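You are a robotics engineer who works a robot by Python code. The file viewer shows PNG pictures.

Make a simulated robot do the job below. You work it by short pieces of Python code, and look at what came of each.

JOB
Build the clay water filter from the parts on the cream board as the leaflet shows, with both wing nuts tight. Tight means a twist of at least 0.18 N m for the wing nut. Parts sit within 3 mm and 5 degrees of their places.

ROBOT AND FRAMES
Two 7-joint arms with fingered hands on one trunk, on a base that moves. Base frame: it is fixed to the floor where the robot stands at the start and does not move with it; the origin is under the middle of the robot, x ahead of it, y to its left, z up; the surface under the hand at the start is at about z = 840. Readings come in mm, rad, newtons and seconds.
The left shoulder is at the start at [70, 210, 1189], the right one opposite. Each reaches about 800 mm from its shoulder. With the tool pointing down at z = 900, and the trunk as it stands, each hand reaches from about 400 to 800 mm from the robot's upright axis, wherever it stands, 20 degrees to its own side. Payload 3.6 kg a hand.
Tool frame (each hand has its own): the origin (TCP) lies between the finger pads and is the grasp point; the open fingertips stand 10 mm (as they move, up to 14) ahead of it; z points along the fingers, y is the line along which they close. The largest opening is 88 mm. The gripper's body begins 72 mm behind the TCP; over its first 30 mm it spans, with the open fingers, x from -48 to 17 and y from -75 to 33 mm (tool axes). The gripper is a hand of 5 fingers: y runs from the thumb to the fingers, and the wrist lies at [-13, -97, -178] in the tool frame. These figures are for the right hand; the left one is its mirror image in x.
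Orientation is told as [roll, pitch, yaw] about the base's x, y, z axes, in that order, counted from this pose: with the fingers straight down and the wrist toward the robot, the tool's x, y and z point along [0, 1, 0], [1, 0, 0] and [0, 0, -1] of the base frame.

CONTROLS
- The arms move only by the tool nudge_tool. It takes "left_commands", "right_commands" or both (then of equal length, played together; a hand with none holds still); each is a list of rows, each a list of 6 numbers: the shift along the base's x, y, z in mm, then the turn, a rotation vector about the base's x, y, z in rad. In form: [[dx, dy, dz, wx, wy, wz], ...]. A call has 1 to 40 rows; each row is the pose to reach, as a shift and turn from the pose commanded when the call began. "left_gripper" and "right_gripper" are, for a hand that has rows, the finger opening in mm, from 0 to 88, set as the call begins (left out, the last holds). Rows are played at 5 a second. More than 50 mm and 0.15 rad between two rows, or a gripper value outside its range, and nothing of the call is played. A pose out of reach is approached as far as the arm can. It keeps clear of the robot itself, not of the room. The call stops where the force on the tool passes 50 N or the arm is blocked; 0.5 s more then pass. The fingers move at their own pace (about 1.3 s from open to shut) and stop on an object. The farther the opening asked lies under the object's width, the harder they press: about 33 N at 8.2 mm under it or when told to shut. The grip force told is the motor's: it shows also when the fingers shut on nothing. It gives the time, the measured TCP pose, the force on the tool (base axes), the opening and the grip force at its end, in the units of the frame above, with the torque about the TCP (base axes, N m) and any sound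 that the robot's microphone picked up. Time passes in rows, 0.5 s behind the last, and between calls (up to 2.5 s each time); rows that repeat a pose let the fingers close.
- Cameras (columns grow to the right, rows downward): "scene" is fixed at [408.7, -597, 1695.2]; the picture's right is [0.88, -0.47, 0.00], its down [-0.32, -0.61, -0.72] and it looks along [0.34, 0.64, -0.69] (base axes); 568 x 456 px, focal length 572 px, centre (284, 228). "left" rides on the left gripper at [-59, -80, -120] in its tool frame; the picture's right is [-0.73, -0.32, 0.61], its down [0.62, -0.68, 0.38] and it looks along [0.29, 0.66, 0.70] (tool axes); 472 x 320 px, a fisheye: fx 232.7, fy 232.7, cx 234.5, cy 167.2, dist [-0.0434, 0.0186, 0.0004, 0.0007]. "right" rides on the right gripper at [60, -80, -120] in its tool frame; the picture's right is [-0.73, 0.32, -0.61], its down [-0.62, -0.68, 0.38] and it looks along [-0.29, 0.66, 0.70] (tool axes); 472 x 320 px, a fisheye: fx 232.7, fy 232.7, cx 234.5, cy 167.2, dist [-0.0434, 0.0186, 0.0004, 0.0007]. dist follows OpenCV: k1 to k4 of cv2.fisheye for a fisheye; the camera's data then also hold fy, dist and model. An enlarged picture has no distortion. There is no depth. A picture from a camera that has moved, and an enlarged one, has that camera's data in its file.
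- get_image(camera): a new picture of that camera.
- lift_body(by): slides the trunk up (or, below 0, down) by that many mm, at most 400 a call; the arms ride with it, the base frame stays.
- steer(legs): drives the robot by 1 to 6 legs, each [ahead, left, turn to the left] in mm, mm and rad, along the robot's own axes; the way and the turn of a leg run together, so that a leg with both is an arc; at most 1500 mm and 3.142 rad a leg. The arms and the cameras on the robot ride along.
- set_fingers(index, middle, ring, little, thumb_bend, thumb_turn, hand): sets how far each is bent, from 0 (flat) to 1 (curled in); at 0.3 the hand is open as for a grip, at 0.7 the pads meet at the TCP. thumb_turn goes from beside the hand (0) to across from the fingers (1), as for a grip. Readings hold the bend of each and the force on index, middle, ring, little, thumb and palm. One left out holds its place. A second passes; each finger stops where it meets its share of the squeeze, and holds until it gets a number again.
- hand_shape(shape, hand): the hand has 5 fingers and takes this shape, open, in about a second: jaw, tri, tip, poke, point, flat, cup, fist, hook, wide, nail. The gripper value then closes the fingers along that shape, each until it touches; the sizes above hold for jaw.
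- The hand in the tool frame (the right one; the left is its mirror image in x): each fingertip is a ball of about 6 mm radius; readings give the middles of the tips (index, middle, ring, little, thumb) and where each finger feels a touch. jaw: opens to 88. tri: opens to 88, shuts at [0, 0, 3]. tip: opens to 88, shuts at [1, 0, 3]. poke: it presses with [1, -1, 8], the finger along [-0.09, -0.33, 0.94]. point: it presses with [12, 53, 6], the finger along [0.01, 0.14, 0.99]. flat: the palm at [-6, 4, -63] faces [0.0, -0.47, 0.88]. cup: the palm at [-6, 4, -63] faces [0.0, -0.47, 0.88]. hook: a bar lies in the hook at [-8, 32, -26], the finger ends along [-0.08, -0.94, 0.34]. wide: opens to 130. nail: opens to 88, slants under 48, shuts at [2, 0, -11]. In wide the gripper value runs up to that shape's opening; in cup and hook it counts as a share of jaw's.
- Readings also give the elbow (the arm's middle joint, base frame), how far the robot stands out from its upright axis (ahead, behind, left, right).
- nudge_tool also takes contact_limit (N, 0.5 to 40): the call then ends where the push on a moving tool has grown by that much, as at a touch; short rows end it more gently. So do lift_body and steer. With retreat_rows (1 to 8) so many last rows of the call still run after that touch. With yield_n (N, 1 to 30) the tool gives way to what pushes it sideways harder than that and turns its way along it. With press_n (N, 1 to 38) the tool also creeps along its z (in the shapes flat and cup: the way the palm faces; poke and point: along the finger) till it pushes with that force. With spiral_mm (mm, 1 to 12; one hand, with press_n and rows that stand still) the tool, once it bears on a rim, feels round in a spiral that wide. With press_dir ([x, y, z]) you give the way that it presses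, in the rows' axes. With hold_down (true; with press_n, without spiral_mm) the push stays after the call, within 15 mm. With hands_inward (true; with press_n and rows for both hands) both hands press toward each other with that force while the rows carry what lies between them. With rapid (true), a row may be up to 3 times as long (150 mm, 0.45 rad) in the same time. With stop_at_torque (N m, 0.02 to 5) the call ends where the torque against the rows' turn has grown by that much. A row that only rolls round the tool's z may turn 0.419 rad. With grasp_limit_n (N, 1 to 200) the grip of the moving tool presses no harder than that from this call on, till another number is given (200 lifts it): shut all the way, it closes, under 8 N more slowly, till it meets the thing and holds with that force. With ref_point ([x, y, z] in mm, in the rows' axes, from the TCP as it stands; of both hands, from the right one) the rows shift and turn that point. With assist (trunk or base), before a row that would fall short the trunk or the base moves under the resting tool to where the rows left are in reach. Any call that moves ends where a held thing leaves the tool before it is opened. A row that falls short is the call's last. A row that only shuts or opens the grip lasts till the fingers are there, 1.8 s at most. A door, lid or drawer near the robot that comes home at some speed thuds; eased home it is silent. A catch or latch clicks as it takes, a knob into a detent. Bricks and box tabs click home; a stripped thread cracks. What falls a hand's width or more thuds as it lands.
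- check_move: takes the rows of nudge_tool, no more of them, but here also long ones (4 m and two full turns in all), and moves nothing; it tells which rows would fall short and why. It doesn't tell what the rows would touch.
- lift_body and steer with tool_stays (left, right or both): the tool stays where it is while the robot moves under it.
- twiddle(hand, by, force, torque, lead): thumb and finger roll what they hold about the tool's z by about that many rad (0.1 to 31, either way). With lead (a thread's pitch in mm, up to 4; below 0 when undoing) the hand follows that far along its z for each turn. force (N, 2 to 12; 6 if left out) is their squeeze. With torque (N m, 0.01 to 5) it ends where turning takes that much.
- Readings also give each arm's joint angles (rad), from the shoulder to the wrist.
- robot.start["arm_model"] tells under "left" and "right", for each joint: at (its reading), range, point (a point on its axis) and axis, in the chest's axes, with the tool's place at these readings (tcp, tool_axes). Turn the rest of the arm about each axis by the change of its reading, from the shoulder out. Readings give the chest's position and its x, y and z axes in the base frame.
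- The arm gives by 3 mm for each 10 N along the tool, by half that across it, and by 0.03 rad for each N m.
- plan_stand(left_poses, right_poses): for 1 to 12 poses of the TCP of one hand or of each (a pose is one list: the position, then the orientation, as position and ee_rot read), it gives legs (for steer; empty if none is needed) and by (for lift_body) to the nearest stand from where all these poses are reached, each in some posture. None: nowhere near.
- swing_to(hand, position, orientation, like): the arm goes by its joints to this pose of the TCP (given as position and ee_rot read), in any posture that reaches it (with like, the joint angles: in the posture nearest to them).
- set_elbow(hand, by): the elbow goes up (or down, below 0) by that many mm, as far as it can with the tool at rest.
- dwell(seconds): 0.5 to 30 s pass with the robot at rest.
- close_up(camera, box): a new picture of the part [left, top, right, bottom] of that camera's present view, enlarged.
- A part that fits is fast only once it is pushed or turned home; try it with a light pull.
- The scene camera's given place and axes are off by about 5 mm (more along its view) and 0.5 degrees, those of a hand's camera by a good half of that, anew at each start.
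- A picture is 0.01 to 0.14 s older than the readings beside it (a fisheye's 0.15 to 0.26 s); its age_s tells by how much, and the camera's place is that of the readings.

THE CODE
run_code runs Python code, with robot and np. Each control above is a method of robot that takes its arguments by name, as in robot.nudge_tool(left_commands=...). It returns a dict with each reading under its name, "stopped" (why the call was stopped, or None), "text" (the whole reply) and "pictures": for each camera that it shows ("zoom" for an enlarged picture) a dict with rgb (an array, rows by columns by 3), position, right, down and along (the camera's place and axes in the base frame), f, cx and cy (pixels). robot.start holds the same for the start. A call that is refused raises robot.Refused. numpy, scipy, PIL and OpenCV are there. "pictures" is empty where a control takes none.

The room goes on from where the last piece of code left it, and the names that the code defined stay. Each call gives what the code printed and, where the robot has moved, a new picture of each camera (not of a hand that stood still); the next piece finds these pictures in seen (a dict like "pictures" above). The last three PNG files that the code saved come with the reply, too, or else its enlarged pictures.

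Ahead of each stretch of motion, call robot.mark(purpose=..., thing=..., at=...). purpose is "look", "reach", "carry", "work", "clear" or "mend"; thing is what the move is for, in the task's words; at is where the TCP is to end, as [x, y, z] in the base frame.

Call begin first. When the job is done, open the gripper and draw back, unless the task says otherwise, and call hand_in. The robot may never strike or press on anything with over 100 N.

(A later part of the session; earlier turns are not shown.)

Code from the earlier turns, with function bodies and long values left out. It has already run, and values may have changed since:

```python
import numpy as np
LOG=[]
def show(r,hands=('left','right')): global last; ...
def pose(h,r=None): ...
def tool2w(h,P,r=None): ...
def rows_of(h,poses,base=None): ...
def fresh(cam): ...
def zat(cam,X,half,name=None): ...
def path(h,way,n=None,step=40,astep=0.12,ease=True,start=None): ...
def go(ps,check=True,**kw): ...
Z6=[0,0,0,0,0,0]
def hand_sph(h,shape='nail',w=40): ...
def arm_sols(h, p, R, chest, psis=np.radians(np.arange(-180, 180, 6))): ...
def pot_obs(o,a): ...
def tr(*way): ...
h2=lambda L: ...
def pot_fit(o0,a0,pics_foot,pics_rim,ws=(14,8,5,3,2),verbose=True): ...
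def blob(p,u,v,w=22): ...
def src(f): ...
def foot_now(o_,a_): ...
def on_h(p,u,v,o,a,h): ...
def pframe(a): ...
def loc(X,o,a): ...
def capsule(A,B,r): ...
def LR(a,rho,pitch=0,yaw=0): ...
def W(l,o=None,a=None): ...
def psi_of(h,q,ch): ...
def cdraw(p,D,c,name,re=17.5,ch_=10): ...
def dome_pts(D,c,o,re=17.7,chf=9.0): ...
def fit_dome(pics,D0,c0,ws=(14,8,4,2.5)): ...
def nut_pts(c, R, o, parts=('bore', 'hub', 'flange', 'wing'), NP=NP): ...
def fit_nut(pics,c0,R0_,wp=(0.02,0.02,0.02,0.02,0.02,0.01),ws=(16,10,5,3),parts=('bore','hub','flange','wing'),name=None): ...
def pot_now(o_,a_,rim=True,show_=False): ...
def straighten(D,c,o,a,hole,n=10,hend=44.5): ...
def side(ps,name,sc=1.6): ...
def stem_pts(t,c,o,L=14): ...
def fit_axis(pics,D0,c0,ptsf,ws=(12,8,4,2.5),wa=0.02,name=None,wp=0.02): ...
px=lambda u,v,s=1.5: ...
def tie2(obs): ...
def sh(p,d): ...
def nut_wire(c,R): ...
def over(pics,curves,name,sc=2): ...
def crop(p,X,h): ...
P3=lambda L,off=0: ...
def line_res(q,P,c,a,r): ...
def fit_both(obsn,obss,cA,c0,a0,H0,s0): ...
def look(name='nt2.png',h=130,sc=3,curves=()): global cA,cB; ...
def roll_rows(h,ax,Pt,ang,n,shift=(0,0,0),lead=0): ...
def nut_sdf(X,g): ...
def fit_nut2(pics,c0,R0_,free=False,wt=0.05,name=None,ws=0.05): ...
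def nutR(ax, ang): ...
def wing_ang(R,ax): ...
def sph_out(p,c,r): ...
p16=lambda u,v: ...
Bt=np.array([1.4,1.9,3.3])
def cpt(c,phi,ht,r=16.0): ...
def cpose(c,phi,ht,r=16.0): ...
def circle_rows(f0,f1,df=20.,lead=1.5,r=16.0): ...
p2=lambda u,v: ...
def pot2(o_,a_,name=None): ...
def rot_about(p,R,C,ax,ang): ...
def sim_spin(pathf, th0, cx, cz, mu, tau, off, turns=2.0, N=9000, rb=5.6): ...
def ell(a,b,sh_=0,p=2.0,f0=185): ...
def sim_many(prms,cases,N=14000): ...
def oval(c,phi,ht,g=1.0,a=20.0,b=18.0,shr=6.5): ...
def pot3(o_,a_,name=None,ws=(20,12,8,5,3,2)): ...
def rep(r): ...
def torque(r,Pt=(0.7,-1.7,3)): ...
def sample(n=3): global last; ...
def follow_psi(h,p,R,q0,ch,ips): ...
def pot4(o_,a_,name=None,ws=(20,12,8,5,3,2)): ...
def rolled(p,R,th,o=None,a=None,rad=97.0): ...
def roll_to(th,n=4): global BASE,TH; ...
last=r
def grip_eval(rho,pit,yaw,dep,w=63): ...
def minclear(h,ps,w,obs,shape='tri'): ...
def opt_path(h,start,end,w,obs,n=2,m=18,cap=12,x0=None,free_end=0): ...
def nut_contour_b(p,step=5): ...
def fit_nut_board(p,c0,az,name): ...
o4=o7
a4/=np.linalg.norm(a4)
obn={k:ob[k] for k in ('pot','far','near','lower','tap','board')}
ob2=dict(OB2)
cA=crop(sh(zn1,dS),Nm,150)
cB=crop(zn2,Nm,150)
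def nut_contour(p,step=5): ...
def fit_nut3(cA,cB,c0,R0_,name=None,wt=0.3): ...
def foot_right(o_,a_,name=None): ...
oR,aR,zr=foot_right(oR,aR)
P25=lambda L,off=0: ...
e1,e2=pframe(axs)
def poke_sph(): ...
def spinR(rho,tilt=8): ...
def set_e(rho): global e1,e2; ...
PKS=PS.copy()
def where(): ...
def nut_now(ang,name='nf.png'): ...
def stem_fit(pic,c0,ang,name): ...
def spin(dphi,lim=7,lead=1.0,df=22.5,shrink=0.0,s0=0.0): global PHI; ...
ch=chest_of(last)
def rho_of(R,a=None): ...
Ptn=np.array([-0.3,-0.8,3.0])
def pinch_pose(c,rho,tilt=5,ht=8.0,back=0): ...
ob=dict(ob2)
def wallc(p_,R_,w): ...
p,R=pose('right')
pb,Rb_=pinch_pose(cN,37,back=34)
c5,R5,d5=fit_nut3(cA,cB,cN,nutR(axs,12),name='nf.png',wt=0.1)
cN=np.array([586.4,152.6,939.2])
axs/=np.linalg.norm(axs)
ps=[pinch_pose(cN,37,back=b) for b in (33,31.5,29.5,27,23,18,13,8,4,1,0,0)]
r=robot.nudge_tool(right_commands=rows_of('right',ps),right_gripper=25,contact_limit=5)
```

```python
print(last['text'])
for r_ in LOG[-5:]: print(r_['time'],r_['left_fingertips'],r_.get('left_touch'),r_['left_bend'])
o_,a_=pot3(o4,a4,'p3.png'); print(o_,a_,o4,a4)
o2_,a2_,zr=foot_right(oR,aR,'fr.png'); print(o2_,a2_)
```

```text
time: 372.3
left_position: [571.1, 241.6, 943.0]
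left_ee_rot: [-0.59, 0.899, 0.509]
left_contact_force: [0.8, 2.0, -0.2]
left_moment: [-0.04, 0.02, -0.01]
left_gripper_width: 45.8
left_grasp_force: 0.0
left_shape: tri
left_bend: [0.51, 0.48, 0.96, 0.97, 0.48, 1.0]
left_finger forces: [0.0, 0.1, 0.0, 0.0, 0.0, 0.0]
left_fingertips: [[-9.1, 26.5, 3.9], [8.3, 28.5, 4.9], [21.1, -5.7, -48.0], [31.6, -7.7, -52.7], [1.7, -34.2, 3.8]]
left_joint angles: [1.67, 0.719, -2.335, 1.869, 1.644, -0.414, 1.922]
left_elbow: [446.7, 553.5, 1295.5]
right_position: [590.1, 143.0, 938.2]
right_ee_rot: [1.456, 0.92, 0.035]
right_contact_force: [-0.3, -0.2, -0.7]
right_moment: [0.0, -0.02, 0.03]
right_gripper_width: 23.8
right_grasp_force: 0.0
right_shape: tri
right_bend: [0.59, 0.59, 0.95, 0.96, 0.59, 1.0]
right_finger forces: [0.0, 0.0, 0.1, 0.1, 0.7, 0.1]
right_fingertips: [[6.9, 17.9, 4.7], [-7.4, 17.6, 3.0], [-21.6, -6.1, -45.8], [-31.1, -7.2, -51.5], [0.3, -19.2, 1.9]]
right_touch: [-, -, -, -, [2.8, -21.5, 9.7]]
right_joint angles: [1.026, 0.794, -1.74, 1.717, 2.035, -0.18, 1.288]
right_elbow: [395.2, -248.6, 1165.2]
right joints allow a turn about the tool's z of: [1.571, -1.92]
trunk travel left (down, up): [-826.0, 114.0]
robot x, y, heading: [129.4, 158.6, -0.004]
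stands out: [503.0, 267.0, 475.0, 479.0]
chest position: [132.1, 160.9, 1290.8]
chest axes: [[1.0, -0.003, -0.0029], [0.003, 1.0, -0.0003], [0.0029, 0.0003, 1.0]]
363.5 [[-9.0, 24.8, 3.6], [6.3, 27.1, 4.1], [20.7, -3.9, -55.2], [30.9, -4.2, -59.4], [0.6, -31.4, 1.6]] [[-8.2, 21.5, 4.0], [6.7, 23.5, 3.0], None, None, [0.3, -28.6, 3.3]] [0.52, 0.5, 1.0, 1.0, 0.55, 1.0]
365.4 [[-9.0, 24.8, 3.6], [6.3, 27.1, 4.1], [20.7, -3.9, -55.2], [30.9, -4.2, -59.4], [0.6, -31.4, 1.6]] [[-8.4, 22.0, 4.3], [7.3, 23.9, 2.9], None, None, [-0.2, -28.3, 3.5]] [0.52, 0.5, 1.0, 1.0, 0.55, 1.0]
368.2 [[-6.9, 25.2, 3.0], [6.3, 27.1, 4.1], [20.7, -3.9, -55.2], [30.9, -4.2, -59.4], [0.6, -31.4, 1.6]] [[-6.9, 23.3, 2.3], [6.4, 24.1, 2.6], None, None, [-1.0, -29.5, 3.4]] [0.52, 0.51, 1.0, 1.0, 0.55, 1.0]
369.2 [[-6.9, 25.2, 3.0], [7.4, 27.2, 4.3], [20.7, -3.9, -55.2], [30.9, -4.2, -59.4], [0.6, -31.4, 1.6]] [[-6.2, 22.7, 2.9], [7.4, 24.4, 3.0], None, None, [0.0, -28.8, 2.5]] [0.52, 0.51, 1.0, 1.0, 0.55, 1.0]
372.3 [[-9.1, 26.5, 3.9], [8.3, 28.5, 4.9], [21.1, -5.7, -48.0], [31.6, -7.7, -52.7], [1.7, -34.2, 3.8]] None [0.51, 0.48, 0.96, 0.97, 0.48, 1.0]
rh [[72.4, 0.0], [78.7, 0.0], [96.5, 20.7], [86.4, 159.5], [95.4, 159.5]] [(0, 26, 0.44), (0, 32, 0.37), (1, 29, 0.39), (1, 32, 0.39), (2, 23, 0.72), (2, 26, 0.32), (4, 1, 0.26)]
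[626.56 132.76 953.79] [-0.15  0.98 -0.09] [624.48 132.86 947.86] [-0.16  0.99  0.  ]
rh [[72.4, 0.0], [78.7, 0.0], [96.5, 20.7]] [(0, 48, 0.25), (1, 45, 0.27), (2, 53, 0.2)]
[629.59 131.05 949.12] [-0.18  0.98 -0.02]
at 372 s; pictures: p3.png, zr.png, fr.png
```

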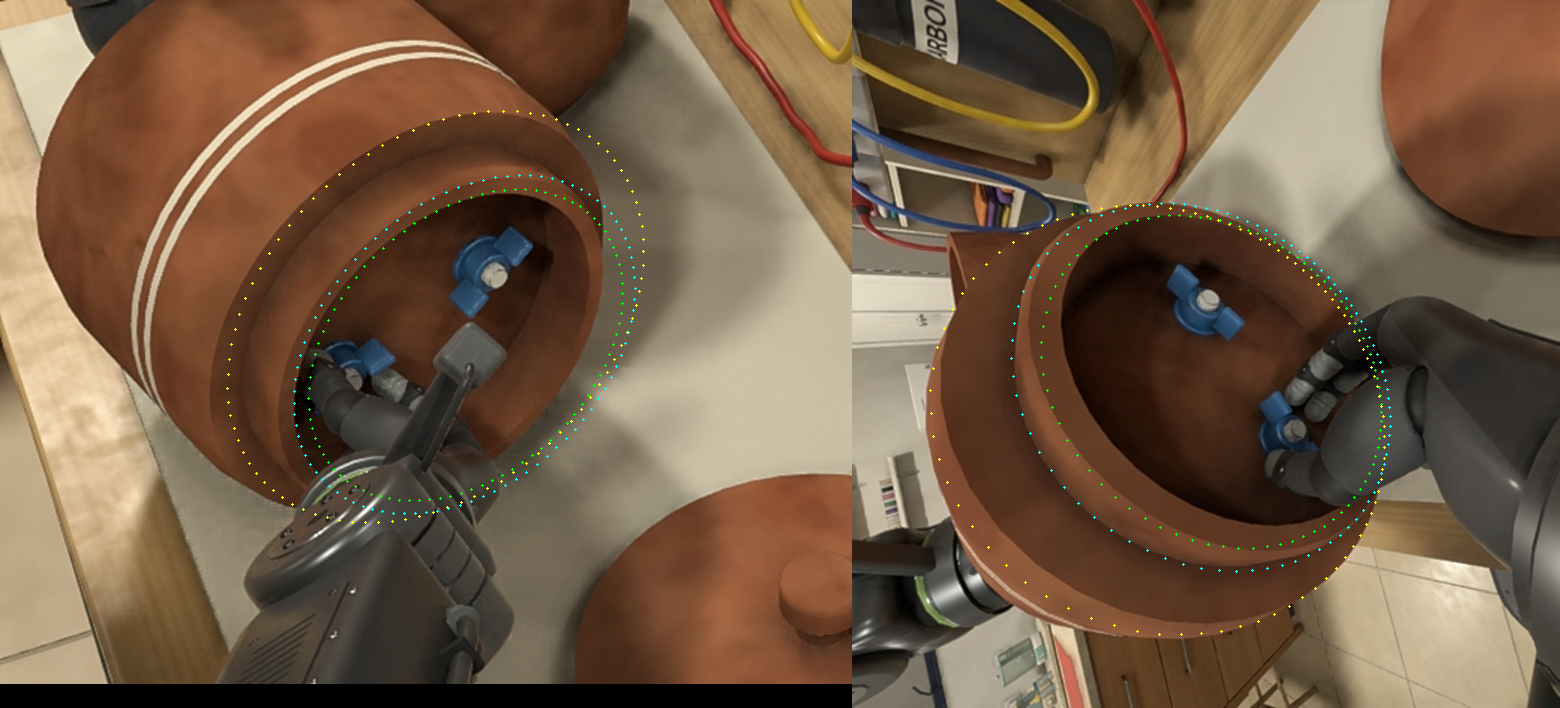

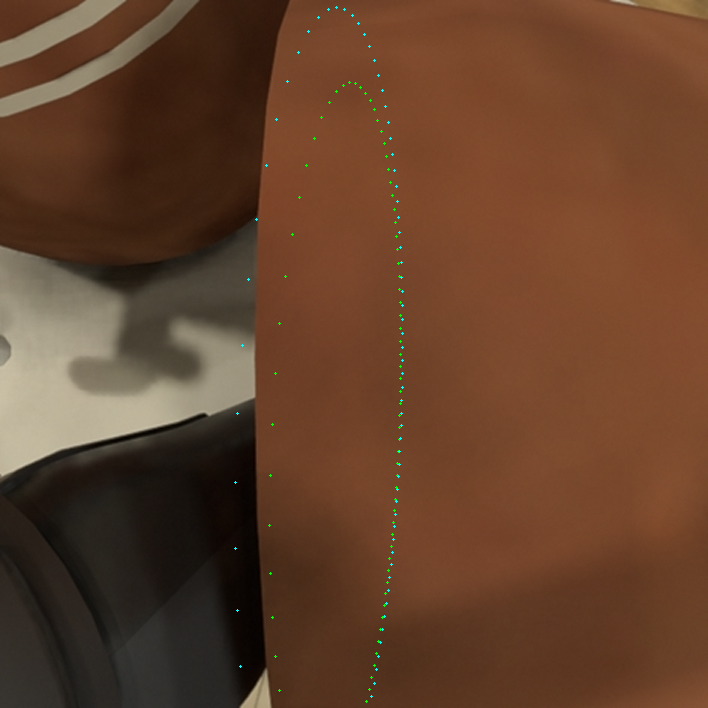

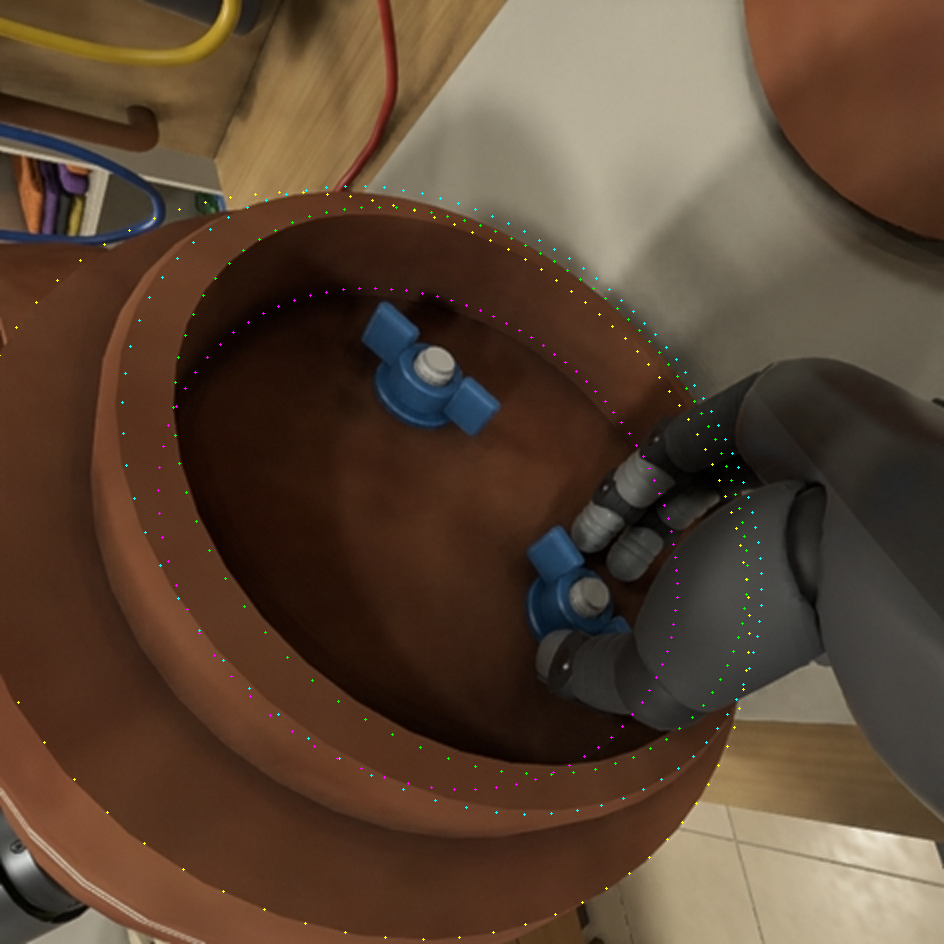

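```python
zb=crop(zat('right',cN-8*axs,50),cN-8*axs,150)
cb,Rb,_,_=fit_nut2([zb],cN,nutR(axs,12),wt=0.2,ws=0.02,name='nf.png'); p,R=pose('right')
print(cb,Rb[:,2],wing_ang(Rb,axs),'in tool',(cb-p)@R,(cb+8*Rb[:,2]-p)@R,R.T@Rb[:,2])
```

```text
nut: inliers 117 of 117 x [ 1.61  1.12 -0.15  0.04  0.96 -0.35  0.  ]
[587.7  152.99 940.63] [ 0.23 -0.97  0.  ] 11.003128782603731 in tool [ 0.99 -3.18 10.02] [ 1.33 -2.27  2.08] [ 0.04  0.11 -0.99]
at 372 s; pictures: nf.png
```

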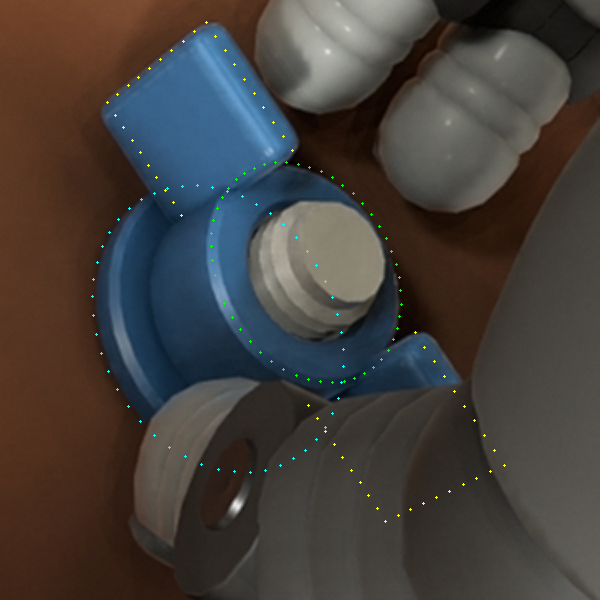

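```python
robot.mark(purpose='work',thing='second wing nut',at=list(map(float,pose('right')[0])))
r=robot.nudge_tool(left_commands=[Z6]*2,left_gripper=0,grasp_limit_n=24); show(r,('left','right')); rep(r); print(r['left_fingertips'],r.get('left_touch'))
zb=crop(zat('right',cN-8*axs,50),cN-8*axs,150)
cb,Rb,_,_=fit_nut2([zb],cN,nutR(axs,12),wt=0.2,ws=0.02,name='nf.png'); p,R=pose('right')
print(cb,Rb[:,2],wing_ang(Rb,axs),'in tool',(cb-p)@R,(cb+8*Rb[:,2]-p)@R,R.T@Rb[:,2])
```

```text
t 373.3 stopped: None
left pos [571.1, 242.4, 940.7] rot [-0.588, 0.901, 0.505] F [-0.3, 2.6, -1.6] M [-0.11, 0.05, -0.03] w 45.1 gf 24.6
   q [1.669, 0.719, -2.335, 1.869, 1.646, -0.414, 1.918] ff [0.0, 0.0, 0.1, 0.1, 0.0, 0.1]
right pos [589.7, 143.1, 938.2] rot [1.457, 0.918, 0.036] F [0.0, -0.5, -0.4] M [0.02, -0.02, 0.02] w 23.2 gf 0.0
   q [1.028, 0.794, -1.742, 1.719, 2.035, -0.178, 1.29] ff [0.0, 0.0, 0.1, 0.0, 1.5, 0.1]
TEXT: left joints allow a turn about the tool's z of: [2.443, -1.571]
L [0.2, 1.98, -1.18] M [-0.11, 0.05, -0.03] | R [0.26, -1.44, -0.39] M [0.02, -0.02, 0.02] ff [0.0, 0.0, 0.1, 0.0, 1.5, 0.1] w 23.2 gf 0.0
  tips [[6.9, 17.9, 4.7], [-7.4, 17.6, 3.0], [0.5, -19.6, 2.3]] touch [None, None, None, None, [2.8, -22.3, 9.6]]
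[[-8.3, 26.1, 3.4], [7.8, 28.4, 3.8], [19.1, -5.7, -51.3], [30.9, -7.0, -56.3], [3.3, -34.8, 2.6]] None
nut: inliers 123 of 123 x [ 1.14  1.31 -0.65  0.11  1.09 -0.33  0.  ]
[587.11 153.39 940.72] [ 0.23 -0.97  0.  ] 11.06198510338708 in tool [ 0.95 -3.35 10.33] [ 1.32 -2.41  2.4 ] [ 0.05  0.12 -0.99]
at 373 s; pictures: scene, nf.png
```

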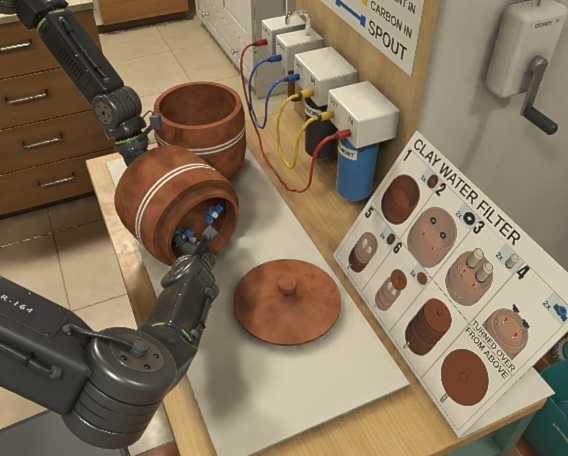

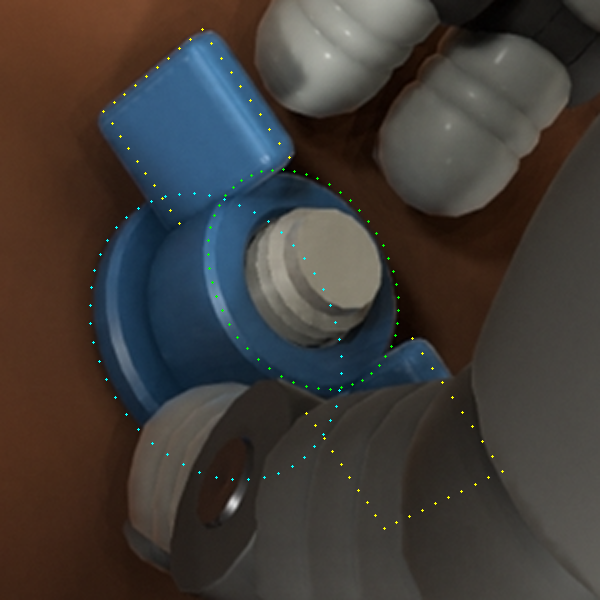

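```python
r=robot.dwell(seconds=0.5); show(r); rep(r); print(r['left_fingertips'],r.get('left_touch'),r['left_bend'])
p_=fresh('left'); side([p_],'l.png',2)
```

```text
t 373.8 stopped: None
left pos [571.2, 242.4, 940.8] rot [-0.59, 0.9, 0.509] F [-0.4, 2.6, -0.7] M [-0.12, 0.0, -0.02] w 40.8 gf 23.9
   q [1.669, 0.717, -2.335, 1.869, 1.646, -0.414, 1.92] ff [0.1, 0.0, 0.0, 0.0, 0.0, 0.0]
right pos [589.8, 143.4, 938.2] rot [1.457, 0.92, 0.035] F [-0.8, -0.2, -0.4] M [0.03, -0.05, -0.01] w 23.5 gf 0.1
   q [1.028, 0.794, -1.744, 1.719, 2.035, -0.176, 1.292] ff [0.0, 0.1, 0.0, 0.0, 0.7, 0.0]
L [-0.56, 2.31, -1.49] M [-0.12, 0.0, -0.02] | R [-0.27, -1.04, -0.13] M [0.03, -0.05, -0.01] ff [0.0, 0.1, 0.0, 0.0, 0.7, 0.0] w 23.5 gf 0.1
  tips [[6.9, 17.9, 4.7], [-7.4, 17.6, 3.0], [0.5, -19.6, 2.3]] touch [None, None, None, None, [2.8, -22.1, 9.5]]
[[-9.1, 25.0, 3.6], [7.8, 28.4, 3.8], [21.1, -5.7, -54.7], [32.8, -5.5, -58.1], [2.5, -33.9, 1.5]] None [0.52, 0.49, 1.0, 1.0, 0.49, 1.0]
at 374 s; pictures: scene, left, l.png
```

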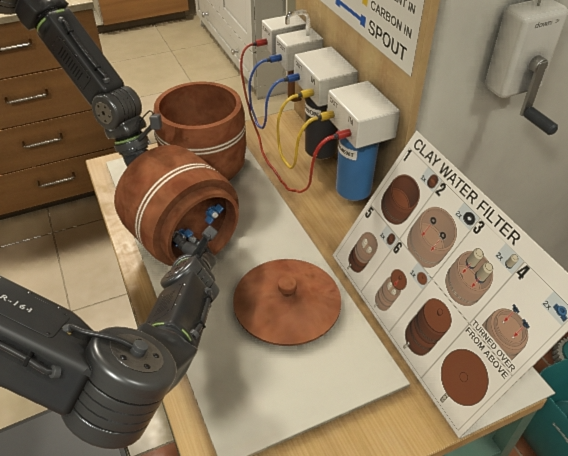

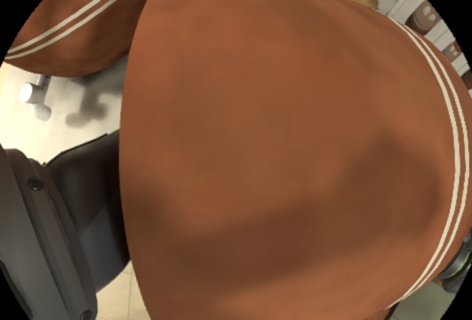

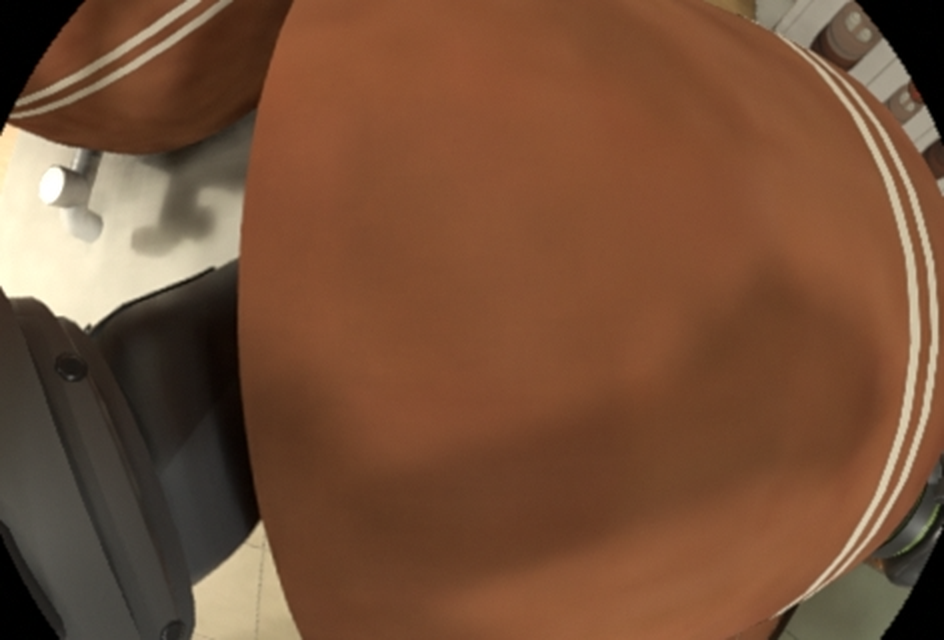

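```python
print(last['text'])
for k,r_ in enumerate(LOG):
    if r_['time']>268: print(k,r_['time'],r_['left_gripper_width'],r_['left_grasp_force'],r_['left_finger forces'],r_['left_bend'],r_['left_contact_force'])
pl,Rl=pose('left'); print(minclear('left',[(pl,Rl)],45,obn).round(1).ravel(),list(obn))
```

```text
time: 373.8
left_position: [571.2, 242.4, 940.8]
left_ee_rot: [-0.59, 0.9, 0.509]
left_contact_force: [-0.4, 2.6, -0.7]
left_mean force: [-0.56, 2.31, -1.49]
left_moment: [-0.12, 0.0, -0.02]
left_gripper_width: 40.8
left_grasp_force: 23.9
left_shape: tri
left_bend: [0.52, 0.49, 1.0, 1.0, 0.49, 1.0]
left_finger forces: [0.1, 0.0, 0.0, 0.0, 0.0, 0.0]
left_fingertips: [[-9.1, 25.0, 3.6], [7.8, 28.4, 3.8], [21.1, -5.7, -54.7], [32.8, -5.5, -58.1], [2.5, -33.9, 1.5]]
left_joint angles: [1.669, 0.717, -2.335, 1.869, 1.646, -0.414, 1.92]
left_elbow: [446.7, 553.5, 1295.5]
right_position: [589.8, 143.4, 938.2]
right_ee_rot: [1.457, 0.92, 0.035]
right_contact_force: [-0.8, -0.2, -0.4]
right_mean force: [-0.27, -1.04, -0.13]
right_moment: [0.03, -0.05, -0.01]
right_gripper_width: 23.5
right_grasp_force: 0.1
right_shape: tri
right_bend: [0.59, 0.59, 0.95, 0.96, 0.59, 1.0]
right_finger forces: [0.0, 0.1, 0.0, 0.0, 0.7, 0.0]
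right_fingertips: [[6.9, 17.9, 4.7], [-7.4, 17.6, 3.0], [-21.6, -6.1, -45.8], [-31.1, -7.2, -51.5], [0.5, -19.6, 2.3]]
right_touch: [-, -, -, -, [2.8, -22.1, 9.5]]
right_joint angles: [1.028, 0.794, -1.744, 1.719, 2.035, -0.176, 1.292]
right_elbow: [396.2, -246.6, 1168.2]
trunk travel left (down, up): [-826.0, 114.0]
robot x, y, heading: [129.3, 158.6, -0.004]
stands out: [503.0, 267.0, 474.0, 479.0]
chest position: [132.2, 160.8, 1290.8]
chest axes: [[1.0, -0.003, -0.003], [0.003, 1.0, -0.0003], [0.003, 0.0003, 1.0]]
104 268.7 35.7 25.9 [12.6, 15.4, 0.1, 0.1, 25.8, 0.1] [0.53, 0.51, 1.0, 1.0, 0.55, 1.0] [-2.2, 2.0, -1.5]
105 269.7 35.6 26.4 [11.5, 14.9, 0.0, 0.0, 25.8, 0.0] [0.53, 0.51, 1.0, 1.0, 0.55, 1.0] [-2.0, 2.0, -2.1]
106 271.5 35.6 26.0 [11.1, 15.1, 0.0, 0.0, 27.7, 0.0] [0.54, 0.51, 1.0, 1.0, 0.56, 1.0] [-2.1, 0.2, 0.1]
107 274.6 35.6 25.9 [12.1, 13.6, 0.0, 0.1, 26.9, 0.0] [0.54, 0.51, 1.0, 1.0, 0.55, 0.99] [-2.1, 1.6, 0.1]
108 278.2 35.6 26.2 [11.5, 14.6, 0.1, 0.1, 26.3, 0.0] [0.54, 0.51, 1.0, 1.0, 0.55, 1.0] [-0.6, 1.8, -0.6]
109 282.4 35.6 26.1 [12.8, 15.9, 0.0, 0.0, 27.9, 0.1] [0.54, 0.51, 1.0, 1.0, 0.55, 1.0] [-1.0, 1.2, 1.2]
110 285.6 35.7 26.1 [12.8, 16.6, 0.1, 0.0, 26.4, 0.0] [0.54, 0.51, 1.0, 1.0, 0.55, 1.0] [0.6, 1.3, -1.2]
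111 288.9 35.5 26.1 [10.2, 16.4, 0.1, 0.0, 25.9, 0.0] [0.53, 0.51, 1.0, 1.0, 0.55, 0.99] [0.0, 0.7, -1.3]
112 291.6 34.9 26.0 [10.3, 15.7, 0.1, 0.1, 27.2, 0.1] [0.54, 0.51, 1.0, 1.0, 0.55, 1.0] [2.2, 0.7, 3.5]
113 296.2 35.5 26.3 [13.8, 13.9, 0.1, 0.0, 24.4, 0.0] [0.54, 0.51, 1.0, 1.0, 0.55, 1.0] [2.6, 1.5, 2.3]
114 297.6 35.6 25.7 [13.2, 13.8, 0.0, 0.0, 25.2, 0.0] [0.54, 0.51, 1.0, 1.0, 0.55, 1.0] [-0.2, 1.3, 0.2]
115 299.2 35.6 25.9 [13.2, 15.4, 0.0, 0.0, 24.3, 0.1] [0.54, 0.51, 1.0, 1.0, 0.55, 1.0] [1.1, 1.7, -2.2]
116 300.3 35.3 26.2 [13.5, 16.1, 0.1, 0.1, 23.7, 0.0] [0.54, 0.5, 1.0, 1.0, 0.55, 1.0] [-0.4, 1.1, -3.9]
117 301.4 62.7 0.1 [0.0, 0.1, 0.0, 0.0, 0.0, 0.1] [0.44, 0.41, 0.99, 0.99, 0.4, 0.99] [0.5, -0.2, 0.2]
118 305.4 61.3 0.0 [0.0, 0.1, 0.1, 0.1, 0.0, 0.0] [0.41, 0.42, 0.95, 0.97, 0.43, 0.99] [0.4, -0.4, 0.1]
119 307.8 61.3 0.1 [0.0, 0.1, 0.1, 0.0, 0.1, 0.0] [0.41, 0.42, 0.95, 0.97, 0.43, 0.99] [-0.3, 0.2, 0.7]
120 308.6 61.3 0.0 [0.1, 0.1, 0.1, 0.0, 0.0, 0.0] [0.41, 0.42, 0.95, 0.97, 0.43, 0.99] [0.7, -0.5, 0.8]
121 310.1 46.7 13.9 [6.3, 6.1, 0.0, 0.1, 12.6, 0.0] [0.52, 0.5, 0.97, 0.98, 0.47, 1.0] [0.1, 0.7, 0.5]
122 310.7 45.5 13.9 [6.9, 6.7, 0.0, 0.0, 13.8, 0.1] [0.52, 0.5, 0.99, 1.0, 0.48, 1.0] [-0.4, -0.2, -0.9]
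123 316.2 45.2 13.8 [6.1, 7.3, 0.0, 0.0, 12.8, 0.0] [0.52, 0.5, 1.0, 1.0, 0.48, 1.0] [-0.4, -0.5, -0.9]
124 318.1 45.2 14.1 [6.0, 7.3, 0.0, 0.0, 13.2, 0.0] [0.52, 0.5, 1.0, 1.0, 0.48, 1.0] [-0.4, 0.7, -0.6]
125 319.9 45.3 14.1 [6.9, 6.7, 0.0, 0.0, 13.8, 0.0] [0.52, 0.5, 1.0, 1.0, 0.48, 1.0] [-0.3, 0.6, 0.3]
126 321.3 45.3 13.8 [7.0, 6.8, 0.0, 0.2, 13.8, 0.0] [0.52, 0.5, 1.0, 1.0, 0.48, 1.0] [-0.8, 1.7, -1.2]
127 324.0 45.2 14.4 [6.9, 6.8, 0.0, 0.1, 13.8, 0.1] [0.52, 0.5, 1.0, 1.0, 0.48, 1.0] [-0.3, 1.1, 0.0]
128 326.8 45.2 14.1 [6.6, 7.3, 0.0, 0.0, 14.3, 0.1] [0.52, 0.5, 1.0, 1.0, 0.48, 1.0] [-1.3, 1.8, 0.4]
129 328.0 45.2 14.0 [7.1, 6.9, 0.0, 0.0, 13.9, 0.0] [0.52, 0.5, 1.0, 1.0, 0.48, 1.0] [-0.3, -0.9, 0.4]
130 328.9 45.2 14.3 [6.8, 6.9, 0.1, 0.1, 14.1, 0.0] [0.52, 0.5, 1.0, 1.0, 0.48, 1.0] [-0.8, -2.7, 0.6]
131 332.1 37.3 25.8 [12.6, 13.3, 0.0, 0.0, 26.3, 0.1] [0.52, 0.5, 1.0, 1.0, 0.55, 1.0] [-1.1, -0.3, 0.9]
132 333.7 37.4 26.1 [12.6, 13.8, 0.1, 0.1, 26.1, 0.0] [0.52, 0.5, 1.0, 1.0, 0.55, 1.0] [-0.5, -0.1, 0.2]
133 343.6 37.4 26.0 [12.9, 13.7, 0.0, 0.1, 26.9, 0.0] [0.52, 0.5, 1.0, 1.0, 0.55, 1.0] [-1.2, 0.0, -0.4]
134 351.4 37.1 25.9 [12.2, 13.5, 0.1, 0.0, 26.2, 0.0] [0.52, 0.5, 1.0, 1.0, 0.55, 1.0] [0.3, -1.2, 0.4]
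135 356.4 36.8 26.0 [12.4, 12.9, 0.1, 0.0, 25.7, 0.1] [0.52, 0.5, 1.0, 1.0, 0.55, 1.0] [-1.2, 0.1, 0.5]
136 358.9 36.8 26.2 [12.3, 13.0, 0.1, 0.1, 26.4, 0.0] [0.52, 0.5, 1.0, 1.0, 0.55, 1.0] [-0.3, -2.0, 1.4]
137 363.5 36.1 26.3 [12.2, 13.3, 0.1, 0.1, 26.2, 0.1] [0.52, 0.5, 1.0, 1.0, 0.55, 1.0] [-0.6, -1.1, -0.1]
138 365.4 36.1 26.0 [12.2, 13.7, 0.1, 0.0, 26.8, 0.0] [0.52, 0.5, 1.0, 1.0, 0.55, 1.0] [-1.0, 0.7, -0.1]
139 368.2 36.6 26.9 [12.9, 13.9, 0.0, 0.0, 25.8, 0.0] [0.52, 0.51, 1.0, 1.0, 0.55, 1.0] [-1.7, 0.6, -1.5]
140 369.2 37.0 25.8 [13.0, 13.4, 0.0, 0.0, 25.5, 0.1] [0.52, 0.51, 1.0, 1.0, 0.55, 1.0] [-0.8, 0.1, -2.1]
141 372.3 45.8 0.0 [0.0, 0.1, 0.0, 0.0, 0.0, 0.0] [0.51, 0.48, 0.96, 0.97, 0.48, 1.0] [0.8, 2.0, -0.2]
142 373.3 45.1 24.6 [0.0, 0.0, 0.1, 0.1, 0.0, 0.1] [0.52, 0.49, 0.99, 1.0, 0.48, 1.0] [-0.3, 2.6, -1.6]
143 373.8 40.8 23.9 [0.1, 0.0, 0.0, 0.0, 0.0, 0.0] [0.52, 0.49, 1.0, 1.0, 0.49, 1.0] [-0.4, 2.6, -0.7]
[ 9.3  7.9 -6.3 69.5 97.8 54. ] ['pot', 'far', 'near', 'lower', 'tap', 'board']
at 374 s; pictures: none, as the robot has not moved
```

```python
p,R=pose('right'); d=R@np.array([1.2,-1.0,-1.0]); print(d)
r=robot.nudge_tool(right_commands=[[*map(float,d),0,0,0]]*5,right_gripper=0,grasp_limit_n=32); show(r,('left','right')); rep(r); print(r['left_fingertips'],r.get('left_touch'))
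zb=crop(zat('right',cN-8*axs,50),cN-8*axs,150)
cb,Rb,_,_=fit_nut2([zb],cN,nutR(axs,12),wt=0.2,ws=0.02,name='nf.png'); p,R=pose('right')
print(cb,Rb[:,2],wing_ang(Rb,axs),'in tool',(cb-p)@R,(cb+8*Rb[:,2]-p)@R,R.T@Rb[:,2])
```

```text
[ 0.46 -0.84  1.59]
t 375.5 stopped: None
left pos [570.9, 242.5, 940.8] rot [-0.585, 0.899, 0.511] F [-0.6, 1.2, -0.9] M [-0.05, 0.0, 0.06] w 32.8 gf 23.9
   q [1.67, 0.716, -2.337, 1.869, 1.642, -0.414, 1.925] ff [14.0, 13.4, 0.1, 0.0, 25.5, 0.1]
right pos [587.6, 141.7, 938.3] rot [1.456, 0.922, 0.035] F [-2.2, 0.0, 0.4] M [-0.03, 0.09, 0.03] w 6.1 gf 32.3
   q [1.033, 0.796, -1.747, 1.721, 2.033, -0.18, 1.297] ff [15.5, 16.0, 0.0, 0.0, 25.5, 0.0]
TEXT: right joints allow a turn about the tool's z of: [1.571, -1.92]
L [-1.08, 1.48, -0.85] M [-0.05, 0.0, 0.06] | R [-0.2, 0.1, -0.24] M [-0.03, 0.09, 0.03] ff [15.5, 16.0, 0.0, 0.0, 25.5, 0.0] w 6.1 gf 32.3
  tips [[8.1, 7.2, 3.4], [-9.4, 4.9, 2.2], [1.0, -13.1, 2.2]] touch [[6.9, 4.4, 3.1], [-5.5, 2.8, 5.7], None, None, [1.2, -10.5, 2.5]]
[[-8.6, 22.3, 2.8], [6.1, 24.6, 3.3], [21.1, -4.1, -55.7], [31.5, -5.5, -58.9], [3.1, -30.9, 1.8]] [[-8.8, 20.3, 3.5], [6.9, 23.0, 3.9], None, None, [2.8, -29.2, 3.2]]
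nut: inliers 94 of 94 x [-0.35  0.47 -0.81  0.25  1.23 -0.08  0.  ]
[585.82 153.32 939.59] [ 0.24 -0.97 -0.  ] 11.789874307000579 in tool [ 1.03 -1.85 11.63] [ 1.43 -0.84  3.71] [ 0.05  0.13 -0.99]
at 376 s; pictures: scene, right, left, nf.png
```

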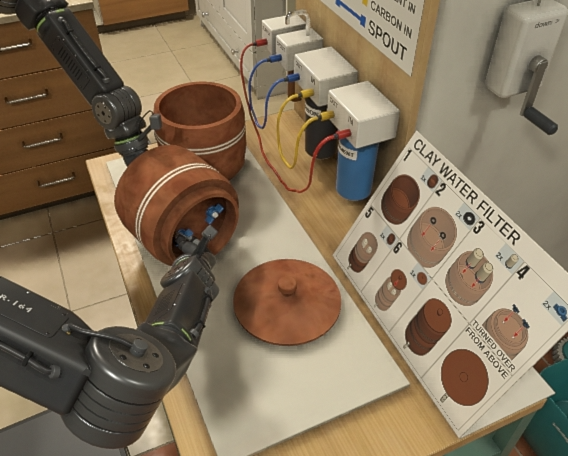

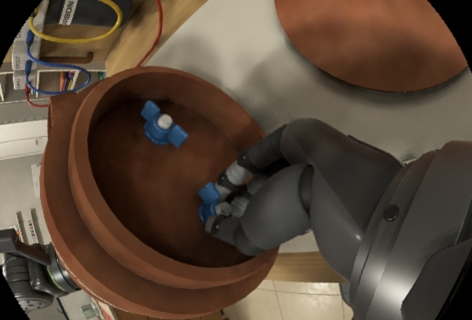

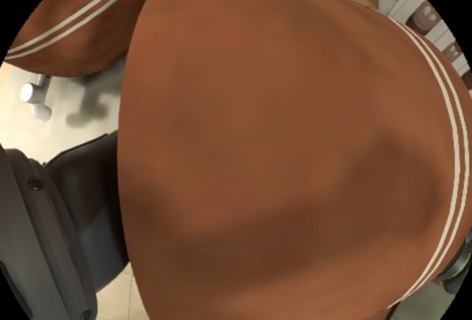

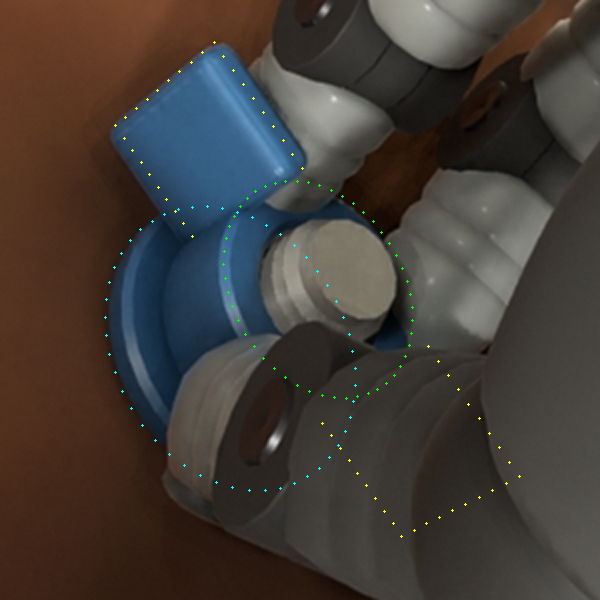

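```python
axs=np.array([-0.215,0.977,0.0]); axs/=np.linalg.norm(axs); Ptq=(1.0,-1.0,3)
p,R=pose('right'); R_ref=R.copy(); print(torque(last,Ptq))
rows=roll_rows('right',axs,Ptq,np.radians(72),18)
print(robot.check_move(right_commands=rows)['text'])
r=robot.nudge_tool(right_commands=rows,stop_at_torque=0.36); show(r,('left','right')); print(torque(r,Ptq)); T=sample(2)
zb=crop(zat('right',cN-8*axs,50),cN-8*axs,150)
cb,Rb,_,_=fit_nut2([zb],cN,nutR(axs,-10),wt=0.2,ws=0.02,name='nf.png'); p,R=pose('right')
print(cb,Rb[:,2],'wing',wing_ang(Rb,axs),'rho',rho_of(R),'in tool',(cb+8*Rb[:,2]-p)@R,R.T@Rb[:,2])
```

```text
(-0.094, 0.014, 0.0)
every row is in reach
right fingertips at the last pose, as now bent (base frame): [[590.0, 145.0, 930.0], [579.0, 141.0, 941.0], [587.0, 91.0, 963.0], [581.0, 84.0, 969.0], [596.0, 146.0, 951.0]]
t 380.2 stopped: None
left pos [570.3, 243.1, 942.3] rot [-0.592, 0.904, 0.5] F [-1.6, 1.7, 0.3] M [-0.16, -0.01, -0.1] w 32.3 gf 24.1
   q [1.669, 0.726, -2.334, 1.873, 1.653, -0.415, 1.908] ff [12.3, 12.9, 0.0, 0.0, 26.1, 0.0]
right pos [588.7, 140.0, 940.6] rot [-1.381, 0.951, -2.73] F [0.9, -2.3, -5.4] M [-0.13, -0.03, 0.01] w 2.8 gf 31.6
   q [1.251, 0.464, -1.866, 1.154, 2.506, -1.234, 1.944] ff [16.0, 15.9, 0.1, 0.0, 18.7, 0.1]
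TEXT: right joints allow a turn about the tool's z of: [0.175, -3.142]
(0.008, 0.022, 71.7)
L [-2.0, 2.58, 0.37] M [-0.16, -0.03, -0.09] | R [0.97, -2.48, -5.54] M [-0.13, -0.01, -0.02] ff [16.3, 14.9, 0.1, 0.1, 19.2, 0.0] w 2.8 gf 32.4
  tips [[8.3, 1.7, 2.0], [-7.0, 8.6, 2.9], [-8.4, -4.9, -2.2]] touch [[5.4, 2.2, 8.1], [-4.9, 6.4, 7.8], None, None, [-8.3, -5.8, 4.9]]
[(0.014, -0.012, 71.8), (-0.01, 0.002, 71.8)] [ 0.   -0.01 71.8 ]
nut: inliers 94 of 94 x [-1.62  0.87 -2.29  0.28  0.07  2.21  0.  ]
[584.49 154.52 940.34] [ 0.22 -0.98 -0.01] wing 176.33008809361058 rho -34.91930140314676 in tool [-0.72  0.02  7.1 ] [ 0.04  0.12 -0.99]
at 381 s; pictures: scene, right, nf.png
```

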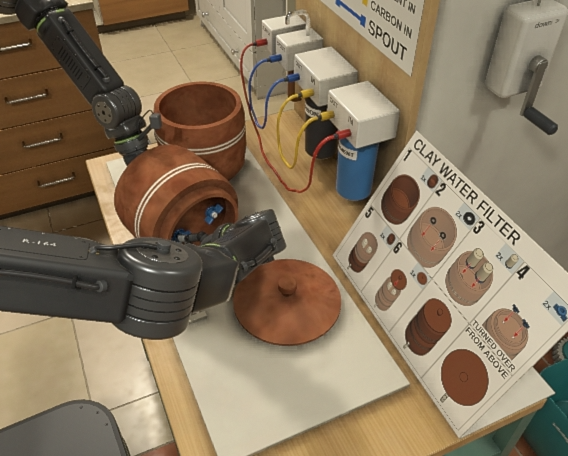

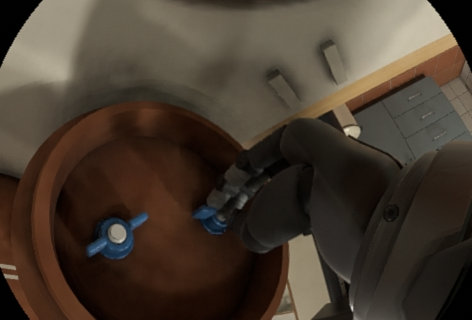

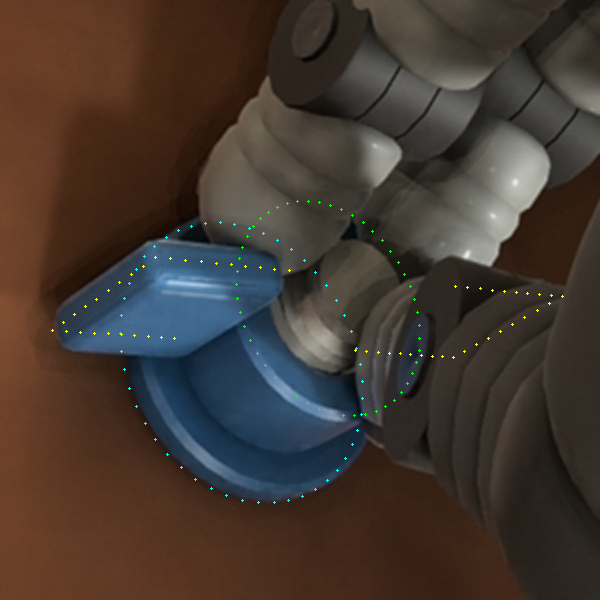

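```python
p,R=pose('right'); cN=np.array([585.5,153.5,939.8])
Pa=np.array([-11.5,0,1.5])
def wingpose(c,rho,ht=10.5,back=0,tilt=0):
    R_=spinR(rho,tilt); return c-(ht+back)*axs-R_@Pa,R_
pb,Rb_=wingpose(cN,-22,back=25)
ps=[(p,R),(p-1*axs,R),(p-7*axs,R)]; ps+=path('right',[(pb,Rb_)],start=ps[-1],n=3,ease=False)
print(minclear('right',ps,26,{'pot':pot_obs(np.array([627.5,131,947.5]),axs)}).round(1))
robot.mark(purpose='mend',thing='second wing nut',at=list(map(float,pb)))
r=go({'right':ps},right_gripper=24); rep(r); print(r['left_finger forces'],r['left_gripper_width'])
r=robot.set_fingers(index=0.58,middle=0.58,ring=0.58,little=1.0,thumb_bend=0.58,hand='right'); show(r); print(r['right_fingertips'],r['right_bend'])
zb=crop(zat('right',cN-8*axs,50),cN-8*axs,150); look('nt2.png',130,3)
c5,R5,d5=fit_nut3(cA,zb,cN,nutR(axs,-4),name='nf.png',wt=0.1); print(c5,R5[:,2],wing_ang(R5,axs))
```

```text
[[ 0.7  1.7  7.6 12.  15.  18.3]]
t 385.1 stopped: None
right pos [603.8, 122.1, 938.4] rot [-1.588, 1.186, -2.943] F [-0.7, 0.1, -0.5] M [0.01, 0.01, -0.02] w 23.9 gf 0.1
   q [1.166, 0.552, -1.763, 1.164, 2.499, -1.145, 1.696] ff [0.0, 0.0, 0.0, 0.0, 0.0, 0.0]
TEXT: right joints allow a turn about the tool's z of: [0.349, -2.618]
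L [0.1, 4.8, 1.8] M [-0.07, -0.04, -0.04] | R [-0.7, 0.1, -0.5] M [0.01, 0.01, -0.02] ff [0.0, 0.0, 0.0, 0.0, 0.0, 0.0] w 23.9 gf 0.1
  tips [[7.3, 17.6, 2.5], [-6.7, 17.6, 4.5], [1.0, -19.3, 3.2]] touch None
[13.6, 14.0, 0.2, 0.0, 27.5, 0.1] 31.0
t 386.4 stopped: None
left pos [569.4, 241.8, 942.1] rot [-0.595, 0.899, 0.499] F [-1.5, 0.9, 3.1] M [-0.13, -0.14, -0.12] w 31.1 gf 23.7
   q [1.67, 0.723, -2.334, 1.873, 1.648, -0.414, 1.913] ff [13.0, 14.5, 0.0, 0.0, 28.4, 0.0]
right pos [603.3, 121.3, 936.3] rot [-1.588, 1.186, -2.945] F [0.4, 0.2, 0.2] M [-0.01, -0.02, -0.01] w 26.4 gf 0.0
   q [1.166, 0.552, -1.763, 1.162, 2.499, -1.147, 1.696] ff [0.0, 0.0, 0.0, 0.0, 0.0, 0.0]
[[4.9, 20.2, 3.2], [-8.3, 20.3, 4.0], [-22.3, 7.0, -14.9], [-30.0, -7.1, -57.3], [0.7, -20.8, 3.3]] [0.57, 0.57, 0.74, 1.0, 0.58, 1.0]
nut: inliers 65 of 66 x [ 0.3  -1.29  2.55 -0.15  0.64  0.08  0.  ]
nut: inliers 146 of 156 x [ 5.14 -4.76 -8.91  0.17  0.15 -0.09  0.  ]
rays 57 deg; tie [-1.2 -2.1 -2.3] along right ray 0.6
[585.81 151.45 938.37] [ 0.25 -0.97  0.  ] 176.0937205894265
at 386 s; pictures: scene, right, nt2.png, nf.png
```

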